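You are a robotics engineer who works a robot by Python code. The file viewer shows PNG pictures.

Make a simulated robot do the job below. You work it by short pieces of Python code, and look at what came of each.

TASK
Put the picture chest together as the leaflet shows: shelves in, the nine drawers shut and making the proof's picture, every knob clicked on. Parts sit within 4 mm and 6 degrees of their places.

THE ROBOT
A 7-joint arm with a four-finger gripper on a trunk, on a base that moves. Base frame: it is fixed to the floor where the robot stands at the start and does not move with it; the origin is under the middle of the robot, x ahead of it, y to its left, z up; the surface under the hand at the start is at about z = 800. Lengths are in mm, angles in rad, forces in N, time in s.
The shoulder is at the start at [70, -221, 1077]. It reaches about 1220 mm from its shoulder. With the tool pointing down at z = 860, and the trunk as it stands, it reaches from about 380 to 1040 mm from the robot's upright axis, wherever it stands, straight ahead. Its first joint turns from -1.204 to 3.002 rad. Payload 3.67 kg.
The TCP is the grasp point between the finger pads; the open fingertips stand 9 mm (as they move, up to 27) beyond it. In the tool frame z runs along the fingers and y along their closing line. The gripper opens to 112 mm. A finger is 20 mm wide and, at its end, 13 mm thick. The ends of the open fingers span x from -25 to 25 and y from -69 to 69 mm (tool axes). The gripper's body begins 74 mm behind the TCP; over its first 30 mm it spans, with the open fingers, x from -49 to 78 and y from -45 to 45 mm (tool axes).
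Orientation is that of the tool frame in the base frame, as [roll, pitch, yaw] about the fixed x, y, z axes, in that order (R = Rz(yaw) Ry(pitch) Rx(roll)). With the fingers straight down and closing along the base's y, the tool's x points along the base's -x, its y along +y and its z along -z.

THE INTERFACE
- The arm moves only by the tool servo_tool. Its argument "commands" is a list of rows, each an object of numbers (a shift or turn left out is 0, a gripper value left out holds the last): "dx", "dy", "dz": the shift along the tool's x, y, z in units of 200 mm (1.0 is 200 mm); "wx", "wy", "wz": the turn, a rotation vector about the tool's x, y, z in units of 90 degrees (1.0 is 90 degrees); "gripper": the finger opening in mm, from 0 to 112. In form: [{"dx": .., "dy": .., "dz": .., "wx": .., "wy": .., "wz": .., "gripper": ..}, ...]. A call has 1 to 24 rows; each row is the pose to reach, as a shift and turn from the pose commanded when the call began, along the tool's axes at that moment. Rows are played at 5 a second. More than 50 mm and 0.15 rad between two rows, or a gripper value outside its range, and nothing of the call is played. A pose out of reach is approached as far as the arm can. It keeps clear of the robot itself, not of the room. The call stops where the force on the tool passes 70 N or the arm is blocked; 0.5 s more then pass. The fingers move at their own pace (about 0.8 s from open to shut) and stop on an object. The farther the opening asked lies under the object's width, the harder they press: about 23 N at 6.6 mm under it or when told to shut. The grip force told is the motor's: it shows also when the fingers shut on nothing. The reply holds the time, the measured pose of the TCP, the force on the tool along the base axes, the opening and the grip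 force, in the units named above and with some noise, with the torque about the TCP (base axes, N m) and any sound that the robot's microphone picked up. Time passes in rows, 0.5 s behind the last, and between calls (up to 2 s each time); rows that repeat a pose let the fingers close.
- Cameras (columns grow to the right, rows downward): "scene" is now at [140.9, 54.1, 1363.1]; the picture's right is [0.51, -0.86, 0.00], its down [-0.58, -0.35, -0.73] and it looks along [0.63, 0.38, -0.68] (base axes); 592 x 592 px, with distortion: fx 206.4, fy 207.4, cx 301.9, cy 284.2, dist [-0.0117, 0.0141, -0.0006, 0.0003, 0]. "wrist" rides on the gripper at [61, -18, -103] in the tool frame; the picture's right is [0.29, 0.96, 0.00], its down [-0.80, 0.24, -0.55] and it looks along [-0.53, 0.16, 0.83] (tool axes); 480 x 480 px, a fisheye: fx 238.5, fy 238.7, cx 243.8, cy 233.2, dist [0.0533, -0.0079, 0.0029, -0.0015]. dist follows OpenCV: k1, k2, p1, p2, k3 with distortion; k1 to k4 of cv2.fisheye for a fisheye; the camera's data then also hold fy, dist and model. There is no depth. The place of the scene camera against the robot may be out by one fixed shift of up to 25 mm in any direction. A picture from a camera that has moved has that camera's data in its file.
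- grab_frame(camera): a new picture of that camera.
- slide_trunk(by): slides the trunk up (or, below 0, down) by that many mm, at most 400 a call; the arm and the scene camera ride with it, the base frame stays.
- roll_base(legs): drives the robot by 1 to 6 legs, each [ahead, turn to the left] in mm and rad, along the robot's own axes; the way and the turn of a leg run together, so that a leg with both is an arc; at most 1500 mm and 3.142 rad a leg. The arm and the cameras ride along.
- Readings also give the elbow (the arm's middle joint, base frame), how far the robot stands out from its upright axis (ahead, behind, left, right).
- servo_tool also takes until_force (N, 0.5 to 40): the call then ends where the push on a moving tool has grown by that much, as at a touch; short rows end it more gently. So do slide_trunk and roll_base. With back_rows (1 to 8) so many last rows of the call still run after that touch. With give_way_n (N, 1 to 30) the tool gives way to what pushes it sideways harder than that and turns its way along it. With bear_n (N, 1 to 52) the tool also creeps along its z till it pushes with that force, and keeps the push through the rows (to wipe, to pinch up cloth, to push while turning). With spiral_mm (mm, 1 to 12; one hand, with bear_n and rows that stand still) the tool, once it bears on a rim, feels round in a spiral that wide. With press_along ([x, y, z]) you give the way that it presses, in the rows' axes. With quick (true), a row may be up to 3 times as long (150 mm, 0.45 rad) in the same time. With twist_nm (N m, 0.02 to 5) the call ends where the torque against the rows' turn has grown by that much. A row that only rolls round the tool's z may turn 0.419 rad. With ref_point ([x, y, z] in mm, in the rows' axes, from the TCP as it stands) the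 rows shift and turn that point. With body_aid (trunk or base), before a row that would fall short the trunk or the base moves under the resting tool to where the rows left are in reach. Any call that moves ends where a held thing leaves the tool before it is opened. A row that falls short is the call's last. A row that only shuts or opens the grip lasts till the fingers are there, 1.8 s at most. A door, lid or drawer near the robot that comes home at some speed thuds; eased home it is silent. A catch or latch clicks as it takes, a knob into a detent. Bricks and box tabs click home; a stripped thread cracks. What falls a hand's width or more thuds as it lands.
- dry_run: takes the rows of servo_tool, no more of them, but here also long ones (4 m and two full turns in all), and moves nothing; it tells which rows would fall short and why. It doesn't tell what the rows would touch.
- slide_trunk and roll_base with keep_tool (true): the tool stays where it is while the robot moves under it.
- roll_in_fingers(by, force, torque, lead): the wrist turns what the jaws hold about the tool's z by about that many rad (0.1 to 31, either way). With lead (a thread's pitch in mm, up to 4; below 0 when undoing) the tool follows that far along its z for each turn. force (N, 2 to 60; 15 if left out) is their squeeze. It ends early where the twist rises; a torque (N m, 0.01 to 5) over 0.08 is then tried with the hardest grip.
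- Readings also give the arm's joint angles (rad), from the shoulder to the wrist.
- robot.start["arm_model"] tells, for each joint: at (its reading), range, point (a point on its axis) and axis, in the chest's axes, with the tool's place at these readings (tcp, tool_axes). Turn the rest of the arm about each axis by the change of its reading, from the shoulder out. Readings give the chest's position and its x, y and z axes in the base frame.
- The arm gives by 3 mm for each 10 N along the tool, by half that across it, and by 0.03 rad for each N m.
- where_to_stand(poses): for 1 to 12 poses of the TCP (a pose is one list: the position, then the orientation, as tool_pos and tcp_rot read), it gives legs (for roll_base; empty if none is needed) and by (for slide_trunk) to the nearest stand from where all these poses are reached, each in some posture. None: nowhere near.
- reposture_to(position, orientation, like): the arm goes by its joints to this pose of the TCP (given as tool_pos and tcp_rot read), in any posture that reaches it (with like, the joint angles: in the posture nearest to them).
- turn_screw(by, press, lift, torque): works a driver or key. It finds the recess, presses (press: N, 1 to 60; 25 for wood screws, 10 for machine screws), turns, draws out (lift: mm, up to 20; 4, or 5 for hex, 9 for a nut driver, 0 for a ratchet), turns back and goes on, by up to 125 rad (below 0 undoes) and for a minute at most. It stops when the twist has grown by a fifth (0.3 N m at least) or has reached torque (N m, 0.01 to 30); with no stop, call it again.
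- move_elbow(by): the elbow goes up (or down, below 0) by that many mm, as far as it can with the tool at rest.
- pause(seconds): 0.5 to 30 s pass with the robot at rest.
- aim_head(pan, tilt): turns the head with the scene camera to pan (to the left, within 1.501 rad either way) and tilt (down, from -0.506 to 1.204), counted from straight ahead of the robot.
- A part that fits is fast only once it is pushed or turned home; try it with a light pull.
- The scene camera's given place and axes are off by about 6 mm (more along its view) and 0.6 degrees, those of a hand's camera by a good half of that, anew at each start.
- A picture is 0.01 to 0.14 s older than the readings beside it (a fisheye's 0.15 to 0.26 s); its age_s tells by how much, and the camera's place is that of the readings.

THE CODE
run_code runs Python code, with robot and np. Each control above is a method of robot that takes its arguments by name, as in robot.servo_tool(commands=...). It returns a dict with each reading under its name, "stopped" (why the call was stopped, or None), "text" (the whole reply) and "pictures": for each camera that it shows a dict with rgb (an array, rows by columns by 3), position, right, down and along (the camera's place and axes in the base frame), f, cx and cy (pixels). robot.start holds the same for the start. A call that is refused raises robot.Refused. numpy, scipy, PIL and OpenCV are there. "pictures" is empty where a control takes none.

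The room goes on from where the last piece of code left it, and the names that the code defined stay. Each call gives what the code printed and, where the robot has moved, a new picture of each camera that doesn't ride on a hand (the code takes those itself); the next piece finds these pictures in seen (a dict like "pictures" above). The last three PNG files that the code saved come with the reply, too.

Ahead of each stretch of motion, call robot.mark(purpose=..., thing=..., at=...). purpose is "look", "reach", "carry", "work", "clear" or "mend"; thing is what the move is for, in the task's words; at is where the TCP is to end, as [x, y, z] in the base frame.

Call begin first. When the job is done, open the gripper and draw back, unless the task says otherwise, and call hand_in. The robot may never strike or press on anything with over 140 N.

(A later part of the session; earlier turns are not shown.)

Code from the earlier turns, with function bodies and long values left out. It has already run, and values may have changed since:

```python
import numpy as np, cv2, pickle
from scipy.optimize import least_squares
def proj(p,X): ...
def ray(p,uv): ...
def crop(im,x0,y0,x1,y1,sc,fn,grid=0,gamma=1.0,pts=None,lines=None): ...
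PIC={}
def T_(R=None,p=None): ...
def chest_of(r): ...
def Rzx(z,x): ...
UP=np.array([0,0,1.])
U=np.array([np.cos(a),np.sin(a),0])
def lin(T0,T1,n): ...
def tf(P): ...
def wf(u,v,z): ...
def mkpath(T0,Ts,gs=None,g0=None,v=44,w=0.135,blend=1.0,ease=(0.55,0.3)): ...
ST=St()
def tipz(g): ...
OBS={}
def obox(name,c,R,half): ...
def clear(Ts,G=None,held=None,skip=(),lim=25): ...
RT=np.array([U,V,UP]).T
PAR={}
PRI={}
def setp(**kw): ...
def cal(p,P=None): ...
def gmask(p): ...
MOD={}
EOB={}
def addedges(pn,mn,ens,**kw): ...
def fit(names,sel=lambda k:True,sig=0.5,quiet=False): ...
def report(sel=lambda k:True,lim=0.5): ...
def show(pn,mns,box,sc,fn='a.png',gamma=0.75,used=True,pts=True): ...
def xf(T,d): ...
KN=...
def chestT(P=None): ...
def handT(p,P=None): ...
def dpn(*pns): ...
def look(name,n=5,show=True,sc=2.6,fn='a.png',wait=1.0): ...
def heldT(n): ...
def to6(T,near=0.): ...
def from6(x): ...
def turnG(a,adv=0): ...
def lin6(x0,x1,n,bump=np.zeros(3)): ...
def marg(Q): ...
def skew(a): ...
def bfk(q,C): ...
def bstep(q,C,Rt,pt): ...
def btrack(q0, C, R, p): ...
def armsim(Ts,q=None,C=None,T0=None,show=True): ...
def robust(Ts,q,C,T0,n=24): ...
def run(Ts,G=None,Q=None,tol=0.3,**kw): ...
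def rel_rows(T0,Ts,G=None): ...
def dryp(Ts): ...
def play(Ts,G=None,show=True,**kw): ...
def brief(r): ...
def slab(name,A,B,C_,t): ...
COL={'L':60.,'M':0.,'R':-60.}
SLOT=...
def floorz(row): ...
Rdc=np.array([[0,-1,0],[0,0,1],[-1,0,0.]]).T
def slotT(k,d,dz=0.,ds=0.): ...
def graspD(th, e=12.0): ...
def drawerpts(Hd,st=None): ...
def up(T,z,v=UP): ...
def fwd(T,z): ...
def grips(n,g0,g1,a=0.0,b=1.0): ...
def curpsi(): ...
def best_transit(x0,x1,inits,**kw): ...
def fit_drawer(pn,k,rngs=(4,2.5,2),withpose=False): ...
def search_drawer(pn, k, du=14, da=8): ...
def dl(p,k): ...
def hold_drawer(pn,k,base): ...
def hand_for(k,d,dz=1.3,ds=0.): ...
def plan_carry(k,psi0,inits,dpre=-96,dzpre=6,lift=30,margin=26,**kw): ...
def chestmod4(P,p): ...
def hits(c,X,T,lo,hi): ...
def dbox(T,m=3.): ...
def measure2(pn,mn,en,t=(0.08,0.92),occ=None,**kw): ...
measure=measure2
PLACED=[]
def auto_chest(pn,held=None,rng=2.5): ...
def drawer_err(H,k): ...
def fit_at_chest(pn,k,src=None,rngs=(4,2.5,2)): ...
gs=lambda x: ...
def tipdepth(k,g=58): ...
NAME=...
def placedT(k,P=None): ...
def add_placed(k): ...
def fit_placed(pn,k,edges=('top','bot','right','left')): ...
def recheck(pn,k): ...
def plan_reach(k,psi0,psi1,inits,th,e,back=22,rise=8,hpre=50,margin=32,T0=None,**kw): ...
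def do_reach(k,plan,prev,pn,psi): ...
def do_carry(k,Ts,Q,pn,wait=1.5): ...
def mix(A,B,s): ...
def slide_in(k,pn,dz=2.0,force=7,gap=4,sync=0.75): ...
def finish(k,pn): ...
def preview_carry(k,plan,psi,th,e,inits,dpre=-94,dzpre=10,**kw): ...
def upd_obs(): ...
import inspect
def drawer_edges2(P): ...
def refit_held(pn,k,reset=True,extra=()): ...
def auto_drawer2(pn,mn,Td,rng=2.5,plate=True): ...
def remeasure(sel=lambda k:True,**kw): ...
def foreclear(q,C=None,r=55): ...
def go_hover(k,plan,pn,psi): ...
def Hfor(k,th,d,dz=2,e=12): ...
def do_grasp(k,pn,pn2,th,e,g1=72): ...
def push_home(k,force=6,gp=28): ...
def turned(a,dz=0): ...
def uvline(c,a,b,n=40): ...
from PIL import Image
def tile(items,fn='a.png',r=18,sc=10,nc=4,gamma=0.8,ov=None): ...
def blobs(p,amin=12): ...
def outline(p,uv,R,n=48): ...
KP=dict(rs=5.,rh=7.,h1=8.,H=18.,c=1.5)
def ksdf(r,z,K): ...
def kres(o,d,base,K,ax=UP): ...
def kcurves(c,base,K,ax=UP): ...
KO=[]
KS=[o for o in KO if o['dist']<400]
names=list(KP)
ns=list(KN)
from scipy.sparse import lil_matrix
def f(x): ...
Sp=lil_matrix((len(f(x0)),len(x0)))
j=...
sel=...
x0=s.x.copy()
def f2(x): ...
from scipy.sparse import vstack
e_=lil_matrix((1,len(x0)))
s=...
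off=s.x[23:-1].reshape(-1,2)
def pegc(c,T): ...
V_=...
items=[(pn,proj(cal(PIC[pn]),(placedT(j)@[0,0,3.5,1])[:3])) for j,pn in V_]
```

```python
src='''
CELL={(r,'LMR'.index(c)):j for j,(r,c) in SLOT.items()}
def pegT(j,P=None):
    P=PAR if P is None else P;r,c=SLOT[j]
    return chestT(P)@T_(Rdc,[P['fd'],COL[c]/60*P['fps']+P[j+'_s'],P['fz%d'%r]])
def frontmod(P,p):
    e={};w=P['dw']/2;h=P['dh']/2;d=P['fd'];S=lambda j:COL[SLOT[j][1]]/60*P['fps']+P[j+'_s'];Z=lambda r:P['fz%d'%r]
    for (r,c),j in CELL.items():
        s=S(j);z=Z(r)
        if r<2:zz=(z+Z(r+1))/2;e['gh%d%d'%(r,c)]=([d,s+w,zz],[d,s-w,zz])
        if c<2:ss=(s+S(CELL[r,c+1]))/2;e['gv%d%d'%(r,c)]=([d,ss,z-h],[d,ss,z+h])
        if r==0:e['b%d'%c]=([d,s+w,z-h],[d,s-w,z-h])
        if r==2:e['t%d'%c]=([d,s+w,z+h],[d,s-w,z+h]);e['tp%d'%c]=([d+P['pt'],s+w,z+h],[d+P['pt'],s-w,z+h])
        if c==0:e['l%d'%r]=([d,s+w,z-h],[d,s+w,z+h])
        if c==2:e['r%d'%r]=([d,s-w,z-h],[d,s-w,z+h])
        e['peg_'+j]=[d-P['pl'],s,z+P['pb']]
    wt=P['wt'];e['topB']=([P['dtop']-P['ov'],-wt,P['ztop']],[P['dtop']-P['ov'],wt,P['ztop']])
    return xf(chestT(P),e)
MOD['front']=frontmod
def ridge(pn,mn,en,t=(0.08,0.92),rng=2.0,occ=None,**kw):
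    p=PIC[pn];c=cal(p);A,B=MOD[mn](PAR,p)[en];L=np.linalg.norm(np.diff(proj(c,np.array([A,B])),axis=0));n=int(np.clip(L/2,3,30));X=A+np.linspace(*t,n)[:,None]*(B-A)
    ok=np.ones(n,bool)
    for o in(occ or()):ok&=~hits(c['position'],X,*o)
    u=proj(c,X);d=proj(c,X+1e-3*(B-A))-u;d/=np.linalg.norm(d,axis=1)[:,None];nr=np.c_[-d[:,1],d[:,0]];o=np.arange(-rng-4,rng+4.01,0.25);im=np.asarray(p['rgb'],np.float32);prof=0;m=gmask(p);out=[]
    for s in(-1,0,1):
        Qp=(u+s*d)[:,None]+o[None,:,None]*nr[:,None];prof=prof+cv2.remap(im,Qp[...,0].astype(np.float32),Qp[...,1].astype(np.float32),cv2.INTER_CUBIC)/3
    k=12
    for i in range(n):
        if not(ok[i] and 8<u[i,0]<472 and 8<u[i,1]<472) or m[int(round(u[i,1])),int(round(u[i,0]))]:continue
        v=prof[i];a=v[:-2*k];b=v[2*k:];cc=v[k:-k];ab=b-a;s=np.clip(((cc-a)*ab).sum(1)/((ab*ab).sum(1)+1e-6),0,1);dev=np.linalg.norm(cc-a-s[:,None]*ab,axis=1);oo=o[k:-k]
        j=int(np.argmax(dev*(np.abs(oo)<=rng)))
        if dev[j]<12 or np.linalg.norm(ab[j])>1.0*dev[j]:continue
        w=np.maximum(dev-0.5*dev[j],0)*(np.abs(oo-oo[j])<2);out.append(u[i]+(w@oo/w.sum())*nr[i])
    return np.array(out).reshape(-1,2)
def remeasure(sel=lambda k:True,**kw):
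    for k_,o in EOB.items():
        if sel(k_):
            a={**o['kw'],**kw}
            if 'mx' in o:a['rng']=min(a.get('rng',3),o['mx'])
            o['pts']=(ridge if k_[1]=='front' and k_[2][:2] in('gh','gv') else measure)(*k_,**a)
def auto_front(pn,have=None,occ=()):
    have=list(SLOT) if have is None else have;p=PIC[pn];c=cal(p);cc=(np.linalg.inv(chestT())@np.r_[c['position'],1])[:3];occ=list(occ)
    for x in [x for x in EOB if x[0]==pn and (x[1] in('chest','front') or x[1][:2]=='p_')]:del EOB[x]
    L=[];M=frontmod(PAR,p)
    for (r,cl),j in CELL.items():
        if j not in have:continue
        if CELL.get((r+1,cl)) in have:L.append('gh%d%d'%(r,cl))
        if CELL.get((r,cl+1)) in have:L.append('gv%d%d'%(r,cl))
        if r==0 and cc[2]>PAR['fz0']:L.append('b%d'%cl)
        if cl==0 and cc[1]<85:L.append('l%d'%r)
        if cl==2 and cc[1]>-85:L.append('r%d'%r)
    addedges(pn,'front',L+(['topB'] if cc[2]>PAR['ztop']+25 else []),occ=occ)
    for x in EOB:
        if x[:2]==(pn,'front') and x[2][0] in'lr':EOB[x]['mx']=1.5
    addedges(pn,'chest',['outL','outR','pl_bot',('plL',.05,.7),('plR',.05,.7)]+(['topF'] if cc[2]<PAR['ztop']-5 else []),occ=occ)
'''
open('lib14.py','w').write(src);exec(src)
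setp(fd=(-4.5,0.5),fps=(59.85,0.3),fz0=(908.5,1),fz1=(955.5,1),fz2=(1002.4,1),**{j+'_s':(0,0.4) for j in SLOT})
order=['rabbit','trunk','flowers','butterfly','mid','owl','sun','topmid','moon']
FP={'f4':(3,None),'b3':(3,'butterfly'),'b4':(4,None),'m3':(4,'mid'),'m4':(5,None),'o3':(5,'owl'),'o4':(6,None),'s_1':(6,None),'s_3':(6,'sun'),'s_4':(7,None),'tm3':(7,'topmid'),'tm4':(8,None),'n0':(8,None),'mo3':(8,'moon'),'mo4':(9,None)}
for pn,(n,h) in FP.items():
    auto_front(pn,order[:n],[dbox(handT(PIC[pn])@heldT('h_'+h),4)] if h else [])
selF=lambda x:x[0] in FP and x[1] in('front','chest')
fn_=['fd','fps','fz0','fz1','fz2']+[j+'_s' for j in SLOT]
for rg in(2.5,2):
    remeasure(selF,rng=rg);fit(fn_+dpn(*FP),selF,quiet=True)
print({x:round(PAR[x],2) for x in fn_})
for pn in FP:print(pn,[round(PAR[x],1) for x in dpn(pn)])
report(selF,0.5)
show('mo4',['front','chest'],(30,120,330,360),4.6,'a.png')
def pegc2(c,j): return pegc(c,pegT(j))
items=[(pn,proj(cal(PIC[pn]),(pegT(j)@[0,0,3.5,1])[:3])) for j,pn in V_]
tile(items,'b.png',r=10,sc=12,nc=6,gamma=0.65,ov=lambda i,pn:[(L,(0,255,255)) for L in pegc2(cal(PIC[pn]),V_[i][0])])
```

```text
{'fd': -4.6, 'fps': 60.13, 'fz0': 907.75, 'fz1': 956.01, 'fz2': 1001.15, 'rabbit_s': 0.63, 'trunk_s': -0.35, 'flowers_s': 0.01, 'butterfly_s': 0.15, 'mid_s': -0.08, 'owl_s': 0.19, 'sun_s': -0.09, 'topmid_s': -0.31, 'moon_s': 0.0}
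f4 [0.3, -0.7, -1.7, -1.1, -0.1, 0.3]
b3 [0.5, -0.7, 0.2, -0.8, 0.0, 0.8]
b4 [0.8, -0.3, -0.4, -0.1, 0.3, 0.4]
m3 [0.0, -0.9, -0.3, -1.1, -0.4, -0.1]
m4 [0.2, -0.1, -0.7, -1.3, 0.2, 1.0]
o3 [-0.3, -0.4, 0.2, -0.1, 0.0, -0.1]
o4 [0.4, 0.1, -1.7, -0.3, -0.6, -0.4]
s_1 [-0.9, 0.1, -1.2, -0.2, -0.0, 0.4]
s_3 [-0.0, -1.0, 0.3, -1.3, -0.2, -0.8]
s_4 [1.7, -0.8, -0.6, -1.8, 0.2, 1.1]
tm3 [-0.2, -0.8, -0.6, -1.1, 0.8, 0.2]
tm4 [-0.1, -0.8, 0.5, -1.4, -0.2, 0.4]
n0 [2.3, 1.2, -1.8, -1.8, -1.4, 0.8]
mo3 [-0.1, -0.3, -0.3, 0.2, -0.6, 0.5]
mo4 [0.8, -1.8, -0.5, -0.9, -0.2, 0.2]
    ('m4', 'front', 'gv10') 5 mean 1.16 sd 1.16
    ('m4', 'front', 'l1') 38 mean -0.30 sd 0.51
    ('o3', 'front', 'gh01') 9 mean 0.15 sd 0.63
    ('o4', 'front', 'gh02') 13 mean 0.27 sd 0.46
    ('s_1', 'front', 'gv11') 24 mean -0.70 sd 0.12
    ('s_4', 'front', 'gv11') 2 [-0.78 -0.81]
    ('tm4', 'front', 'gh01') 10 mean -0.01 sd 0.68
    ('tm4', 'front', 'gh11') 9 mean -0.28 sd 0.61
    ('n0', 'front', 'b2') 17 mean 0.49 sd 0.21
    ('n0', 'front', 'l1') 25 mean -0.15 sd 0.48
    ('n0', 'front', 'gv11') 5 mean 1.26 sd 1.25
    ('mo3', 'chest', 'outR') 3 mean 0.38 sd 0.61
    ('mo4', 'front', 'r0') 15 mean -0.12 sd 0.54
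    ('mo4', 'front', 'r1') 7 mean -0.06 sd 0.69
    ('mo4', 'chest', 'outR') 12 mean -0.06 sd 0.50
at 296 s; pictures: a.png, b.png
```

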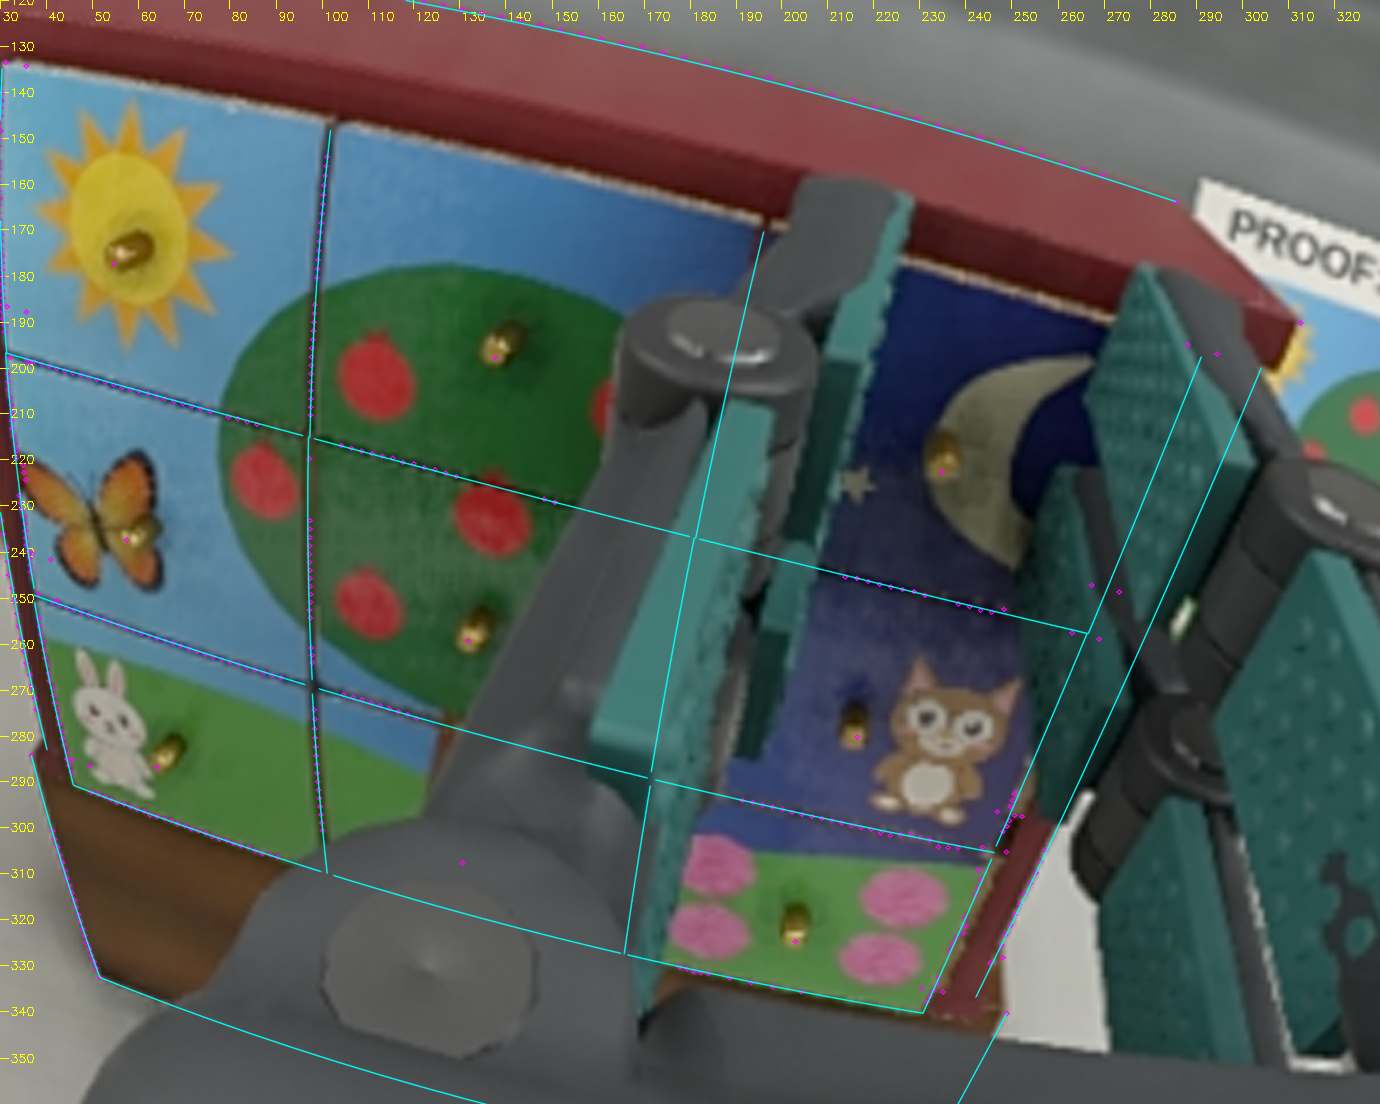

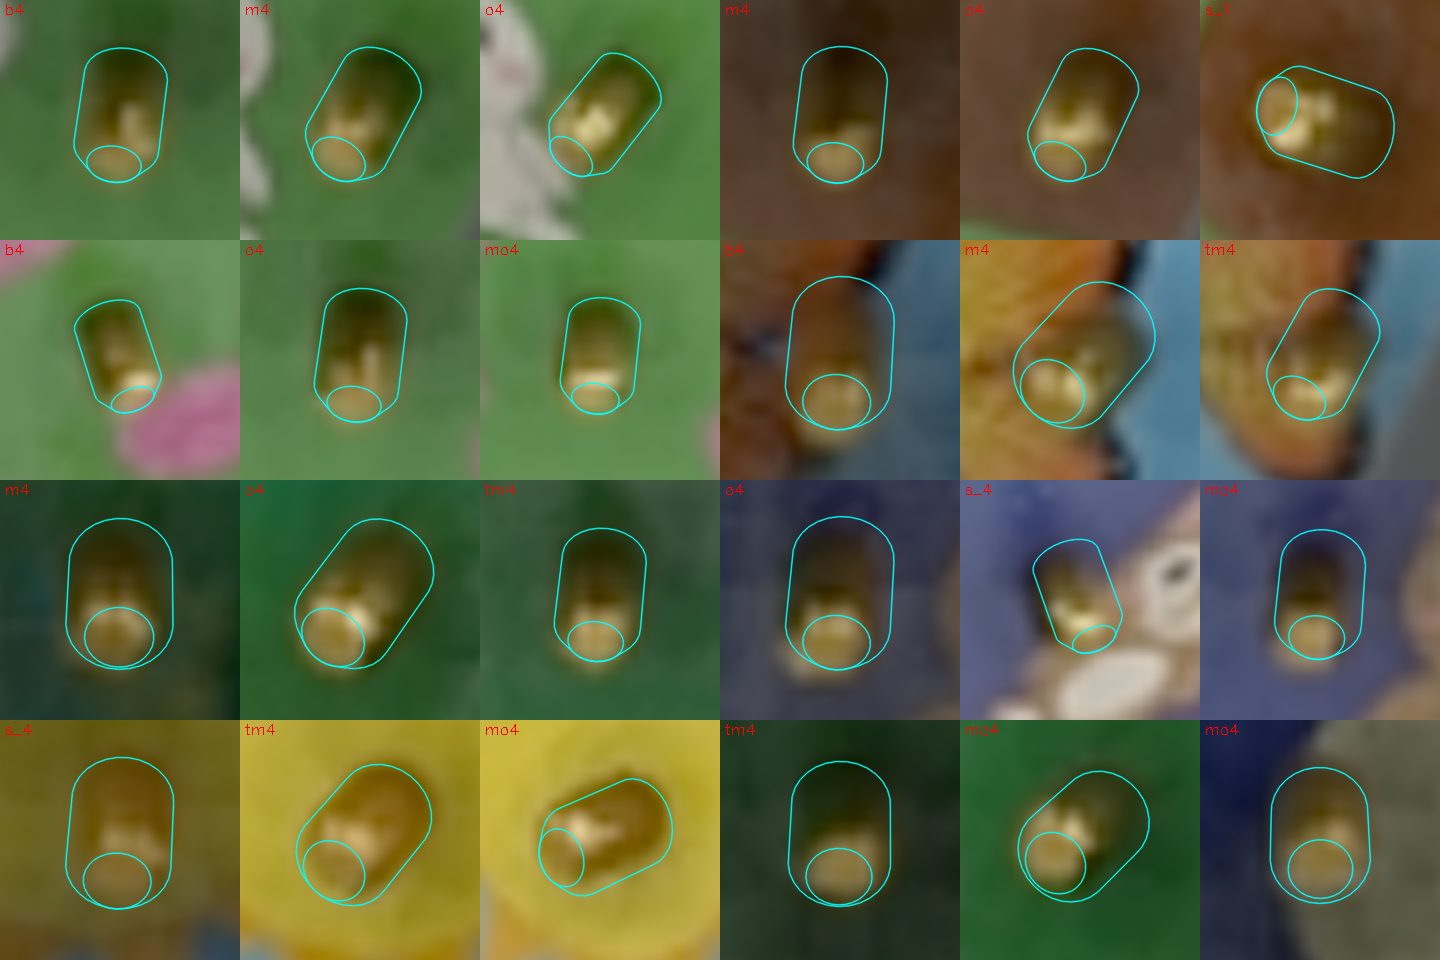

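```python
src=open('lib14.py').read().replace("e['b%d'%c]=([d,s+w,z-h],[d,s-w,z-h])","e['b%d'%c]=([d,s+w,z-h-0.7],[d,s-w,z-h-0.7])");open('lib14.py','w').write(src);exec(src)
PAR.update(fz0=908.45,fz1=955.25,fz2=1001.9);PRI['rabbit_s']=(0,0.15)
fit(['fd','fps']+[j+'_s' for j in SLOT]+dpn(*FP),selF,quiet=True);print({x:round(PAR[x],2) for x in fn_})
def omap(pn,u0,u1,v0,v1,z,sc=4):
    p=PIC[pn];c=cal(p);uu,vv=np.meshgrid(np.arange(u1,u0,-1/sc),np.arange(v1,v0,-1/sc),indexing='ij')
    X=wf(0,0,z)+uu.reshape(-1,1)*U+vv.reshape(-1,1)*np.cross(UP,U);q=proj(c,X).reshape(uu.shape+(2,)).astype(np.float32)
    im=cv2.remap(np.asarray(p['rgb'],np.float32),q[...,0],q[...,1],cv2.INTER_CUBIC);im=(255*np.clip(im/255,0,1)**0.75).astype(np.uint8).copy()
    for u in range(int(np.ceil(u0/20))*20,u1,20):y=int((u1-u)*sc);cv2.line(im,(0,y),(12,y),(255,0,0),1);cv2.putText(im,str(u),(14,y+4),0,0.4,(255,0,0),1)
    for v in range(int(np.ceil(v0/20))*20,v1,20):x=int((v1-v)*sc);cv2.line(im,(x,0),(x,10),(255,0,0),1);cv2.putText(im,str(v),(x-14,22),0,0.4,(255,0,0),1)
    for n in KN:cv2.circle(im,(int((v1-PAR[n+'_v'])*sc),int((u1-PAR[n+'_u'])*sc)),int(5.5*sc),(0,255,255),1)
    cv2.putText(im,pn+str(tf(c['position']).round()),(60,50),0,0.5,(0,0,255),1);return im
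Image.fromarray(np.hstack([omap(pn,-100,10,-350,-240,800) for pn in('w7','w13','t2')])).save('a.png')
Image.fromarray(np.hstack([omap(pn,70,260,-380,-260,800) for pn in('w13','w7','b1')])).save('b.png')
Image.fromarray(np.hstack([omap(pn,-60,110,300,460,800,3) for pn in('o1','m1','s_4')])).save('c.png')
```

```text
{'fd': -4.61, 'fps': 60.4, 'fz0': 908.45, 'fz1': 955.25, 'fz2': 1001.9, 'rabbit_s': 0.3, 'trunk_s': -0.34, 'flowers_s': 0.25, 'butterfly_s': -0.12, 'mid_s': -0.09, 'owl_s': 0.41, 'sun_s': -0.35, 'topmid_s': -0.32, 'moon_s': 0.0}
at 296 s; pictures: a.png, b.png, c.png
```

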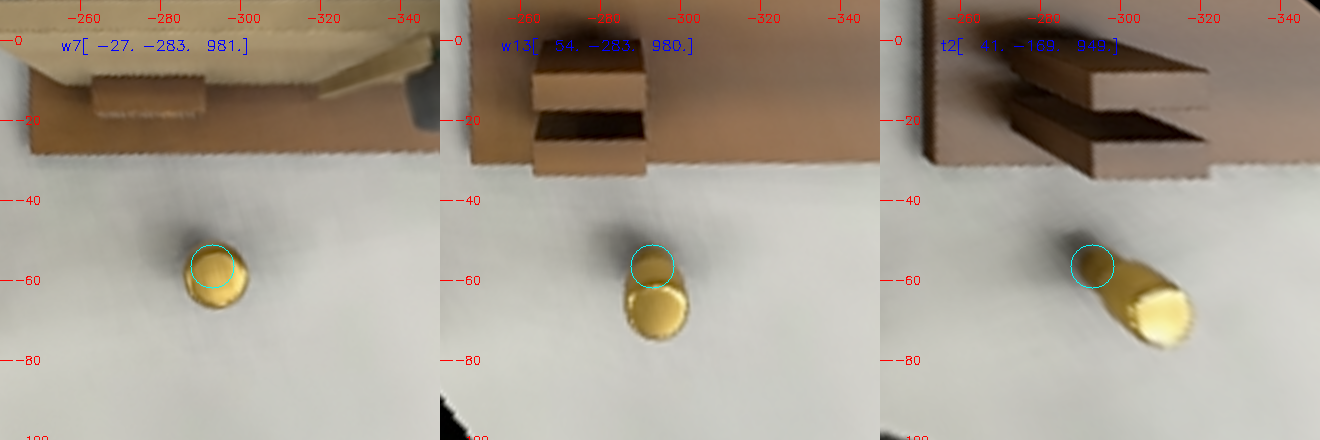

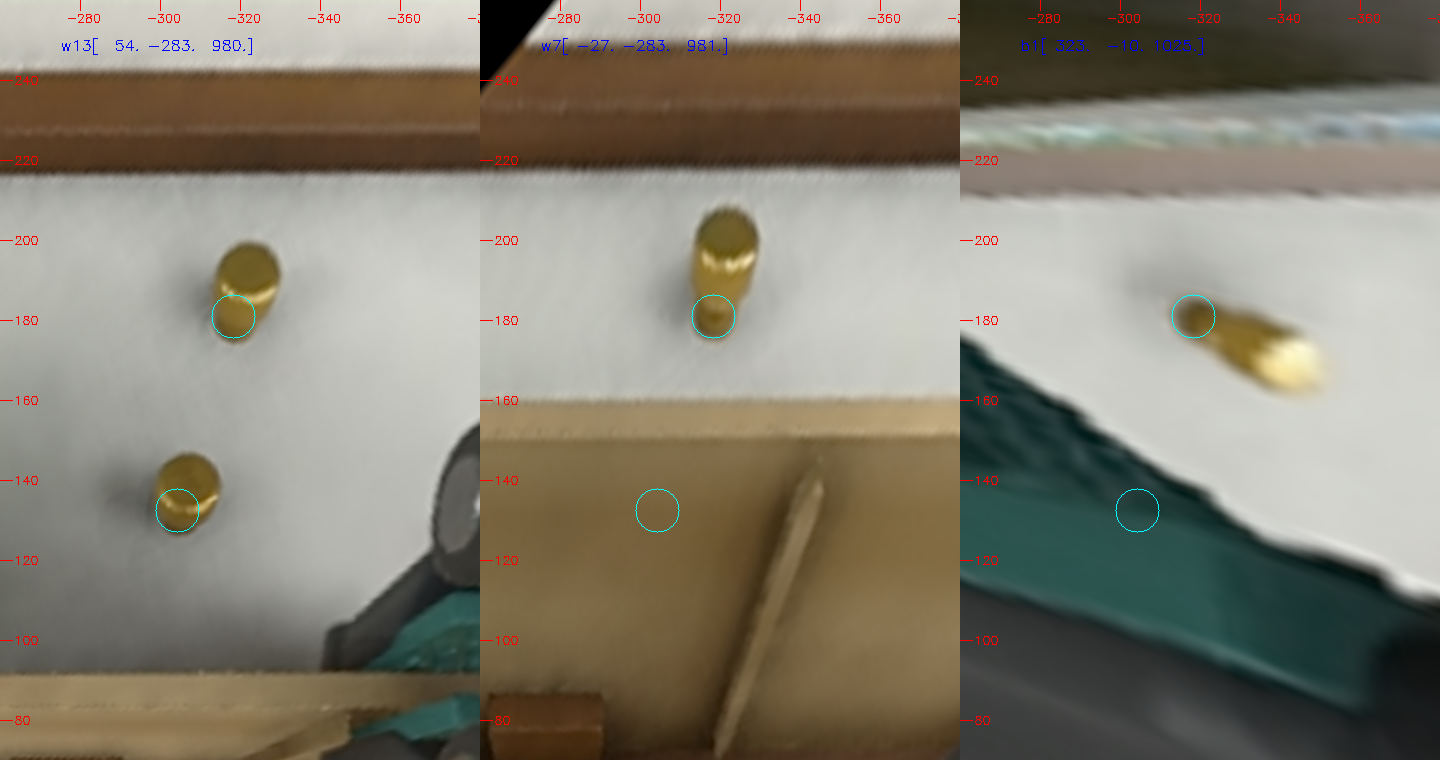

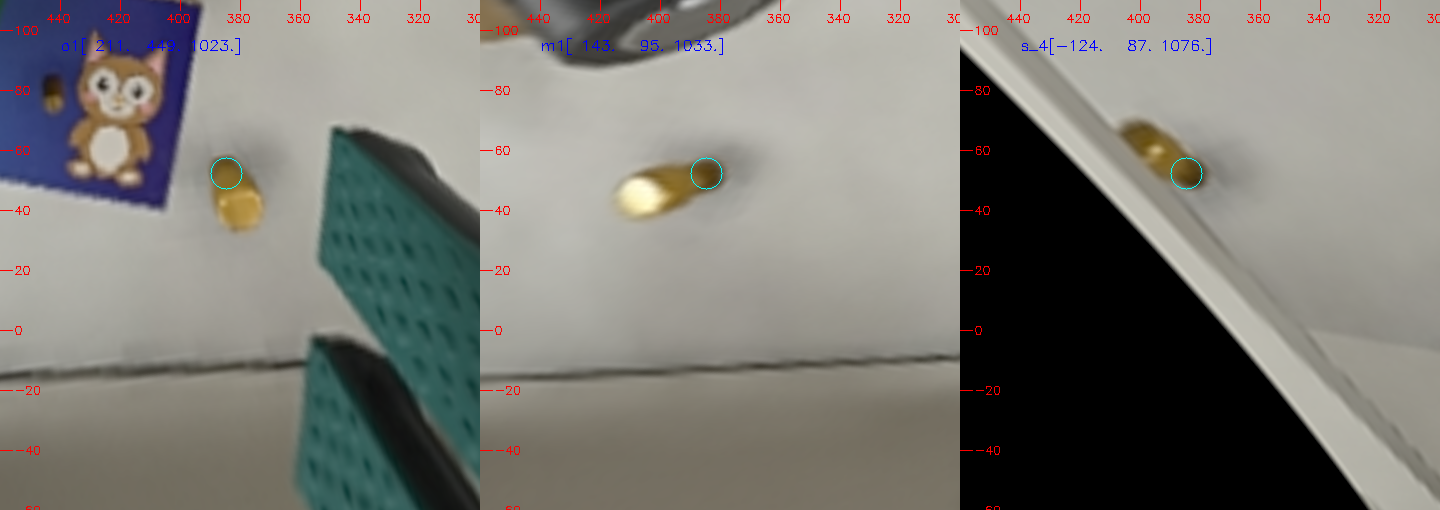

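```python
src='''
KZ=32.5;KDONE={}
def upd_kobs():
    upd_obs()
    for n in KN:
        if n in KDONE:OBS.pop(n,None);obox('kn_'+KDONE[n],(pegT(KDONE[n])@[0,0,8.2,1])[:3],chestT()[:3,:3],[8.2,7.5,7.5])
        else:obox(n,wf(PAR[n+'_u'],PAR[n+'_v'],808),RT,[7.5,7.5,8.5])
def Tknob(n,psi,h=0.,kz=None): return from6(np.r_[wf(PAR[n+'_u'],PAR[n+'_v'],PAR['zt']+(KZ if kz is None else kz)+h),0,0,psi])
def Tpeg(j,gap,dz=0.,kz=None):
    # hand level, camera up; gap = knob's foot to the drawer front
    return pegT(j)@T_(Rzx([0,0,-1],[0,1,0]),[0,dz,gap+(KZ if kz is None else kz)])
KH=np.array([[x,y,32.] for x in(-3,3) for y in(-3,3)])
def qtarget(q3,w=100):
    a=np.zeros(7);b=np.zeros(7);a[2]=q3;b[2]=w;return (a,b)
def plan_kreach(n,psi,inits,q3=1.3,g=28,hov=32,margin=32,back=28,T0=None,q0=None,**kw):
    upd_kobs();T0=ST.cmd if T0 is None else T0;Tg=Tknob(n,psi);Tp=up(Tg,hov);To=up(T0,-back,chestT()[:3,0])
    Tc=lin(T0,To,2);qo=armsim(Tc,q0,T0=T0,show=False)[-1]
    tr_=best_transit(to6(To,np.pi),to6(up(Tp,12),psi),inits,g=g,q0=qo,d1=-UP,tail=[Tp,Tg],s0=0.28,skip=(n,),margin=margin,qend=qtarget(q3) if q3 else None,**kw)
    Ts,G=mkpath(To,tr_+[Tp],v=44,blend=0.6);G=[g]*len(Ts)
    print(len(Ts),clear(Ts[1:],G,skip=(n,),lim=24));Q=armsim(Ts,qo,T0=To);print(' robust',robust(Ts,qo,chest_of(ST.r),To));print(' ',dryp(Tc+Ts+[Tg]))
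    qg=armsim([up(Tg,hov/2),Tg],Q[-1],T0=Tp,show=False)[-1];print(' at grasp',clear([Tg],[g],skip=(n,'table'),lim=25),foreclear(qg),qg)
    print(' path',[tf(t[:3,3]).round().tolist() for t in Ts[2::3]])
    return dict(Tc=Tc,Ts=Ts,G=G,Q=Q,qg=qg,Tg=Tg,psi=psi,n=n)
def plan_kcarry(n,j,psi,inits,T0=None,q0=None,q3=0.9,gap=17,lift=25,margin=32,**kw):
    upd_kobs();OBS.pop(n,None);pre=T0 is not None;T0=ST.cmd.copy() if T0 is None else T0;q0=np.array(ST.r['joint angles']) if q0 is None else q0
    Tl=up(T0,lift);ql=armsim([Tl],q0,T0=T0,show=False)[-1];Tpre=Tpeg(j,gap,0.8);Ta=Tpeg(j,gap+20,0.8)
    tr_=best_transit(to6(Tl,psi),to6(Ta,np.pi),inits,g=11,held=KH,d0=UP,q0=ql,tail=[Tpre,Tpeg(j,0)],s0=0.28,margin=margin,qend=qtarget(q3) if q3 else None,**kw)
    Ts,G=mkpath(T0,[Tl]+tr_+[Tpre],v=[22]+[44]*len(tr_)+[13],blend=0.6,ease=(0.5,0.4))
    cl=clear(Ts[2:-3],[11]*len(Ts),KH,lim=22);print(len(Ts),cl);Q=armsim(Ts,q0,T0=T0);print(' robust',robust(Ts,q0,chest_of(ST.r),T0))
    d='' if pre else dryp(Ts+[Tpeg(j,0)]);print(' ',d);print(' path',[tf(t[:3,3]).round().tolist() for t in Ts[2::3]])
    return dict(Ts=Ts,Q=Q,ok=(not cl or cl[0][0]>14) and 'every row' in d)
def find_knob(pn,n):
    p=PIC[pn];c=cal(p);base=wf(PAR[n+'_u'],PAR[n+'_v'],PAR['zt']);uv=proj(c,base+9*UP);R=245*12/np.linalg.norm(base-c['position'])+2
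    B=[b for b in blobs(p) if np.linalg.norm(b[0]-uv)<12]
    if not B:print('knob not seen');return None
    uv=min(B,key=lambda b:np.linalg.norm(b[0]-uv))[0];pts=outline(p,uv,R,64);d=ray(c,pts);o=np.array(c['position'])
    s=least_squares(lambda x:(kres(o,d,base+RT@np.r_[x,0],KP)+0.15)/0.3,[0.,0.],loss='soft_l1')
    PAR[n+'_u']+=s.x[0];PAR[n+'_v']+=s.x[1];base=base+RT@np.r_[s.x,0]
    print(n,'shift',s.x,'pts',len(pts),'rms %.2f'%(0.3*np.sqrt(np.median(s.fun**2)/.455)),'in tool',(np.linalg.inv(handT(p))@np.r_[base,1])[:3])
    crop(p['rgb'],150,110,330,270,5,'a.png',10,0.8,pts,kcurves(c,base,KP));return s.x
def do_kreach(pl,prev,pn):
    n=pl['n'];robot.mark(purpose='clear',thing=prev,at=pl['Tc'][-1][:3,3].tolist());play(pl['Tc'],show=False)
    robot.mark(purpose='reach',thing='knob',at=pl['Ts'][-1][:3,3].tolist())
    G=pl['G'] if abs(pl['G'][0]-ST.g)>=3 else None
    if not run(pl['Ts'],G,pl['Q']):return None
    ST.psi=pl['psi'];look(pn,wait=1.0,show=False);return find_knob(pn,n)
'''
open('lib15.py','w').write(src);exec(src)
print(RT, np.allclose(Tpeg('mid',10)[:3,:3],Hfor('mid',0,-20)[:3,:3]))
o=OBS['leafprop'];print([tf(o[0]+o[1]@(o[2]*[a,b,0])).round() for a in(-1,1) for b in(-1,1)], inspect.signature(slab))
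obox('prooffoot',wf(275,-285,805),RT,[59,128,5.5])
n='k3';j='mid';psi=np.pi
pl=plan_kreach(n,psi,[[-20,0,100],[0,-40,160]])
plan_kcarry(n,j,psi,[[-60,40,100],[-20,0,150]],T0=pl['Tg'],q0=pl['qg']);
```

```text
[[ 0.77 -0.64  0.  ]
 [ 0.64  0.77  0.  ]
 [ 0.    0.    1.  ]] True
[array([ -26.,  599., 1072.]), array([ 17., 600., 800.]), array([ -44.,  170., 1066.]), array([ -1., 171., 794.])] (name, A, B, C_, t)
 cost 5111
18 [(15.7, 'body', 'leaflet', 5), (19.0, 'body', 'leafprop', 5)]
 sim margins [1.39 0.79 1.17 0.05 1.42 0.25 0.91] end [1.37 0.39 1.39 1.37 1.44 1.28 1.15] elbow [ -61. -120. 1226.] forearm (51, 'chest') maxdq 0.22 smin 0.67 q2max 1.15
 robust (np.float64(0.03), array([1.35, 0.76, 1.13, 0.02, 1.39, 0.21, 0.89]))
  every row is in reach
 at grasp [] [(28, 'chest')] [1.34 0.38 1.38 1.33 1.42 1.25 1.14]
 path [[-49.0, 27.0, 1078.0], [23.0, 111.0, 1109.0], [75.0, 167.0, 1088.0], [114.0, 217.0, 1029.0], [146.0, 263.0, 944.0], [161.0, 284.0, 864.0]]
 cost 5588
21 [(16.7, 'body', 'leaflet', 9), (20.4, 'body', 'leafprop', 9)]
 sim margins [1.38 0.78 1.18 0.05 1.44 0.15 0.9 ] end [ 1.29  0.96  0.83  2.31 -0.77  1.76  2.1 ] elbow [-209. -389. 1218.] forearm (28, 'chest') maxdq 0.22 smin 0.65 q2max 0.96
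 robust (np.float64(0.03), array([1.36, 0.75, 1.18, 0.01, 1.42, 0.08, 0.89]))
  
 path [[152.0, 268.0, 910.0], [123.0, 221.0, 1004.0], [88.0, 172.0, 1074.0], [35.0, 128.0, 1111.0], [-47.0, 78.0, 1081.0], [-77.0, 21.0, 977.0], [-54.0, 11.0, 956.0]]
at 296 s; pictures: scene
```

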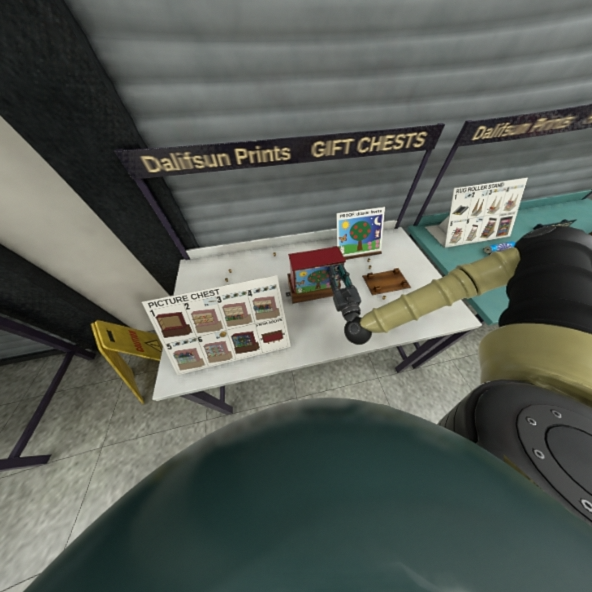

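```python
def spheres(g):
    tz=tipz(g);h=g/2;S=[(0,0,-221,57),(0,0,-170,42),(0,0,-110,52),(62,-17,-108,35),(45,-10,-135,24)]
    S+=[(x,y,z,22) for x in(-33,30) for y in(-29,29) for z in(-90,-134)]
    for x in(-15,15):
        for s_ in(-1,1):S+=[(x,s_*(h+44)/2,-48,21),(x,s_*(h+10),tz-40,16),(x,s_*(h+6),tz-10,14)]
    return np.array(S,float)
pl=plan_kreach(n,psi,[[-20,0,100],[0,-40,160]],q3=1.0,margin=34)
plan_kcarry(n,j,psi,[[-60,0,100],[-20,-40,150]],T0=pl['Tg'],q0=pl['qg'],q3=0.75,margin=34);
```

```text
cost 5800
18 []
 sim margins [1.26 0.76 1.36 0.05 1.29 0.32 0.91] end [1.49 0.36 1.2  1.37 1.57 1.17 1.16] elbow [ -50. -106. 1274.] forearm (67, 'chest') maxdq 0.22 smin 0.62 q2max 1.15
 robust (np.float64(0.03), array([1.23, 0.73, 1.32, 0.02, 1.27, 0.29, 0.89]))
  every row is in reach
 at grasp [] [(43, 'chest')] [1.45 0.35 1.19 1.33 1.55 1.14 1.15]
 path [[-39.0, 11.0, 1090.0], [46.0, 93.0, 1116.0], [101.0, 156.0, 1089.0], [133.0, 211.0, 1030.0], [153.0, 260.0, 945.0], [161.0, 284.0, 864.0]]
 cost 6117
21 []
 sim margins [1.22 0.75 1.37 0.05 1.3  0.14 0.85] end [ 1.37  0.92  0.73  2.31 -0.73  1.81  2.15] elbow [-188. -372. 1236.] forearm (43, 'chest') maxdq 0.22 smin 0.62 q2max 0.92
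 robust (np.float64(0.03), array([1.19, 0.72, 1.36, 0.01, 1.29, 0.08, 0.83]))
  
 path [[151.0, 267.0, 912.0], [118.0, 217.0, 1013.0], [81.0, 168.0, 1087.0], [31.0, 129.0, 1121.0], [-47.0, 82.0, 1084.0], [-78.0, 21.0, 979.0], [-54.0, 11.0, 956.0]]
at 296 s; pictures: scene
```

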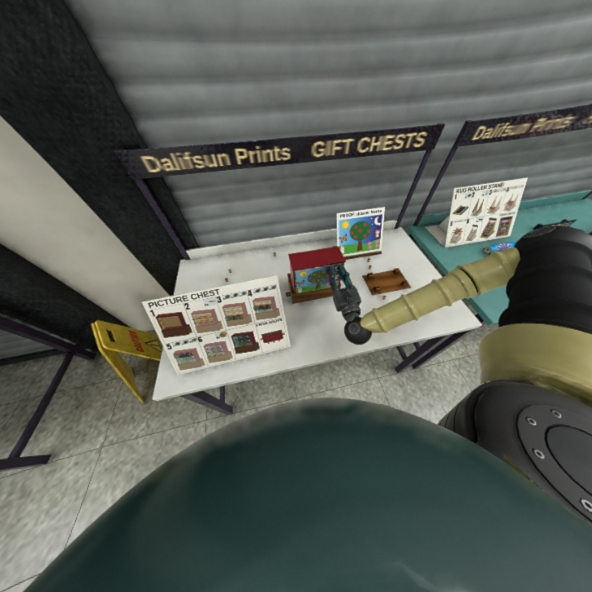

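```python
do_kreach(pl,NAME['moon'],'K3a')
```

```text
t 301.0 uvz [164.14 285.11 866.3 ] F [ 0.14  0.79 -0.3 ] M [ 0.03 -0.01  0.02] g 27.5 0.1 q [1.484, 0.361, 1.208, 1.361, 1.566, 1.164, 1.155]
K3a hand [163.94 284.58 866.55] hand-cmd [ 2.82  0.93  2.2   1.98 -7.93 -3.56] F [0.2, 0.2, -0.9] g 27.5
k3 shift [0.3  0.46] pts 39 rms 0.20 in tool [-3.04  0.61 66.68]
at 302 s; pictures: scene, a.png
```

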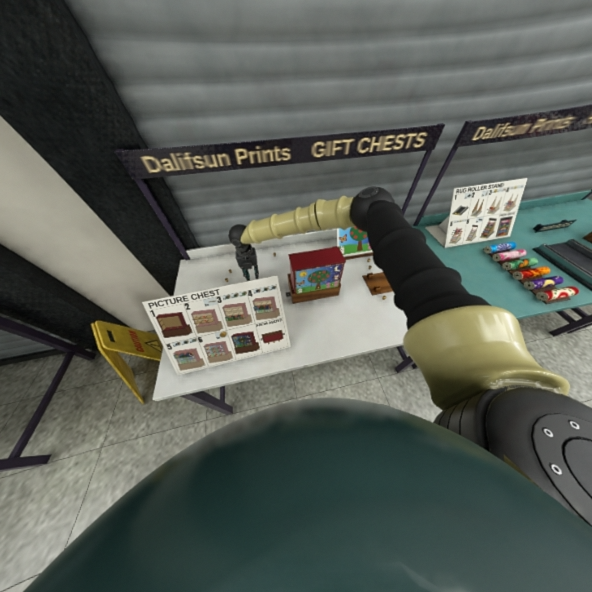

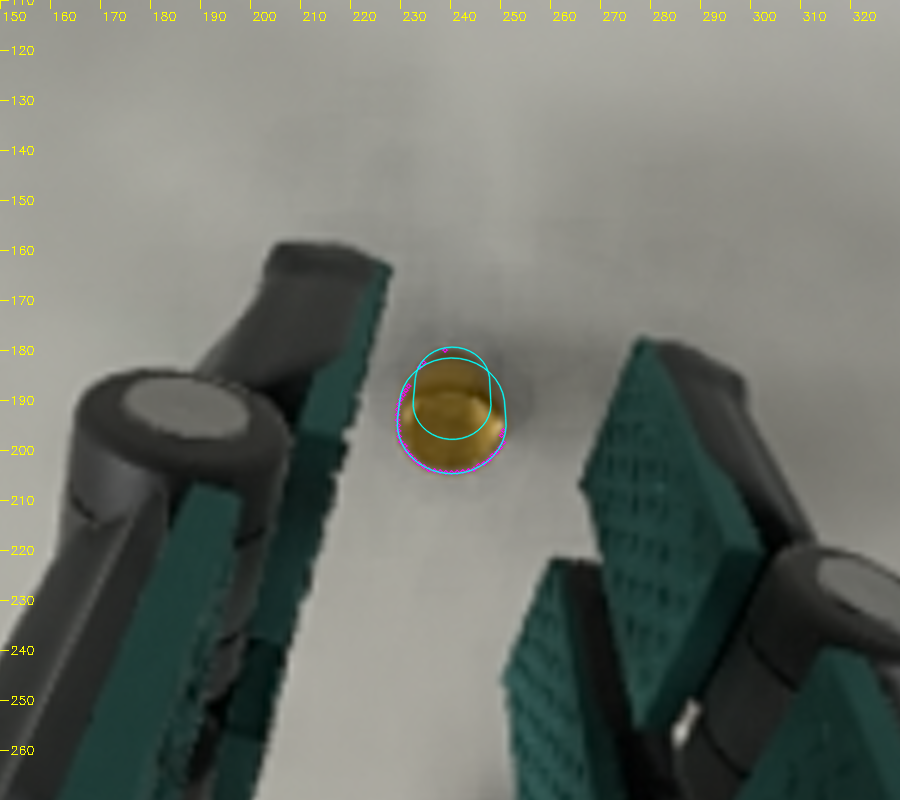

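```python
def kdown(n,pn,pn2,sync=0.85,kz=None,close=False):
    ST.cmd=mix(ST.cmd,handT(PIC[pn]),sync);Tg=Tknob(n,ST.psi,kz=kz)
    robot.mark(purpose='reach',thing='knob',at=Tg[:3,3].tolist())
    Ts=[up(Tg,h) for h in(21,10,3,0)];Ts[0][:2,3]=0.7*Tg[:2,3]+0.3*ST.cmd[:2,3]
    r=play(Ts+([Tg] if close else []),[None]*4+([0] if close else []))
    look(pn2,wait=0.5,show=False)
    return r
kdown(n,'K3a','K3b');find_knob('K3b',n)
```

```text
t 303.3 uvz [160.71 284.57 832.1 ] F [-0.25 -0.31 -0.2 ] M [ 0.02 -0.02  0.01] g 27.5 0.0 q [1.447, 0.344, 1.192, 1.325, 1.557, 1.14, 1.138]
K3b hand [161.09 284.18 832.03] hand-cmd [-0.33  0.07 -0.32 -3.48  1.96  3.16] F [0.3, -0.5, -0.1] g 27.5
numpy/_core/fromnumeric.py:3860: RuntimeWarning: Mean of empty slice.
  return _methods._mean(a, axis=axis, dtype=dtype,
numpy/_core/_methods.py:144: RuntimeWarning: invalid value encountered in scalar divide
  ret = ret.dtype.type(ret / rcount)
k3 shift [0. 0.] pts 0 rms nan in tool [ 0.39 -0.04 32.18]
at 304 s; pictures: scene, a.png
```

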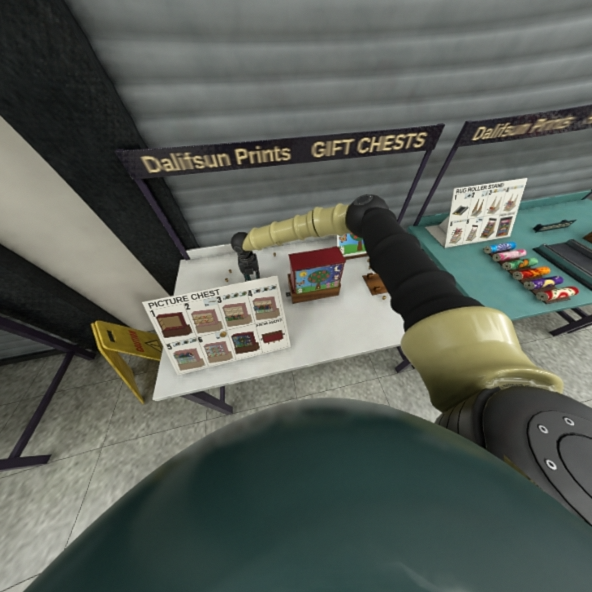

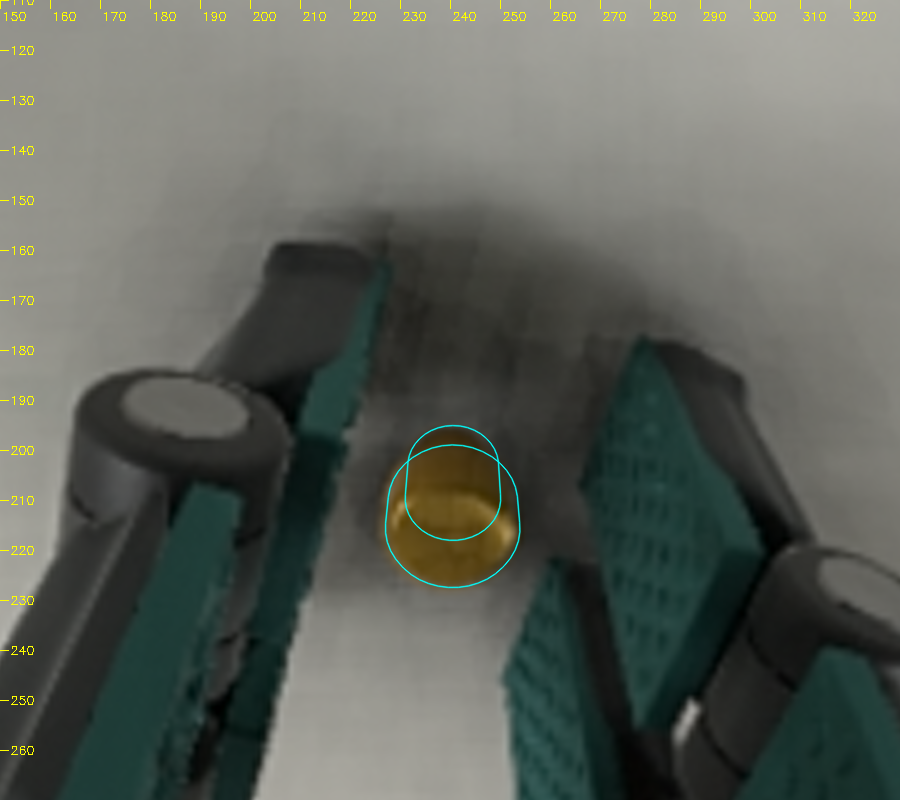

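```python
src=open('lib13.py').read().replace("bg[2]<85","bg[2]<48").replace("lo<bg[2]-55","lo<bg[2]*0.55").replace("KP=dict(rs=5.,rh=7.,h1=8.,H=18.,c=1.5)","");open('lib13.py','w').write(src);exec(src)
r=play([ST.cmd.copy()],[0]);p=look('K3c',wait=0.5,show=False)
def show_held(pn,fn='a.png',kz=KZ,xy=(0,0),box=(190,160,290,260),sc=9,extra=()):
    p=PIC[pn];H=handT(p);crop(p['rgb'],*box,sc,fn,10,0.6,None,kcurves(cal(p),(H@[xy[0],xy[1],kz,1])[:3],KP,-H[:3,2])+list(extra))
show_held('K3c')
```

```text
t 304.3 uvz [159.83 283.34 832.8 ] F [ 0.09 -0.01  0.37] M [0.02 0.01 0.01] g 10.7 22.4 q [1.447, 0.346, 1.192, 1.326, 1.557, 1.14, 1.136]
K3c hand [160.5  283.42 832.97] hand-cmd [-0.93 -0.68  0.62 -3.97  4.03  3.94] F [-0.4, 0.3, 0.0] g 10.7
at 305 s; pictures: scene, a.png
```

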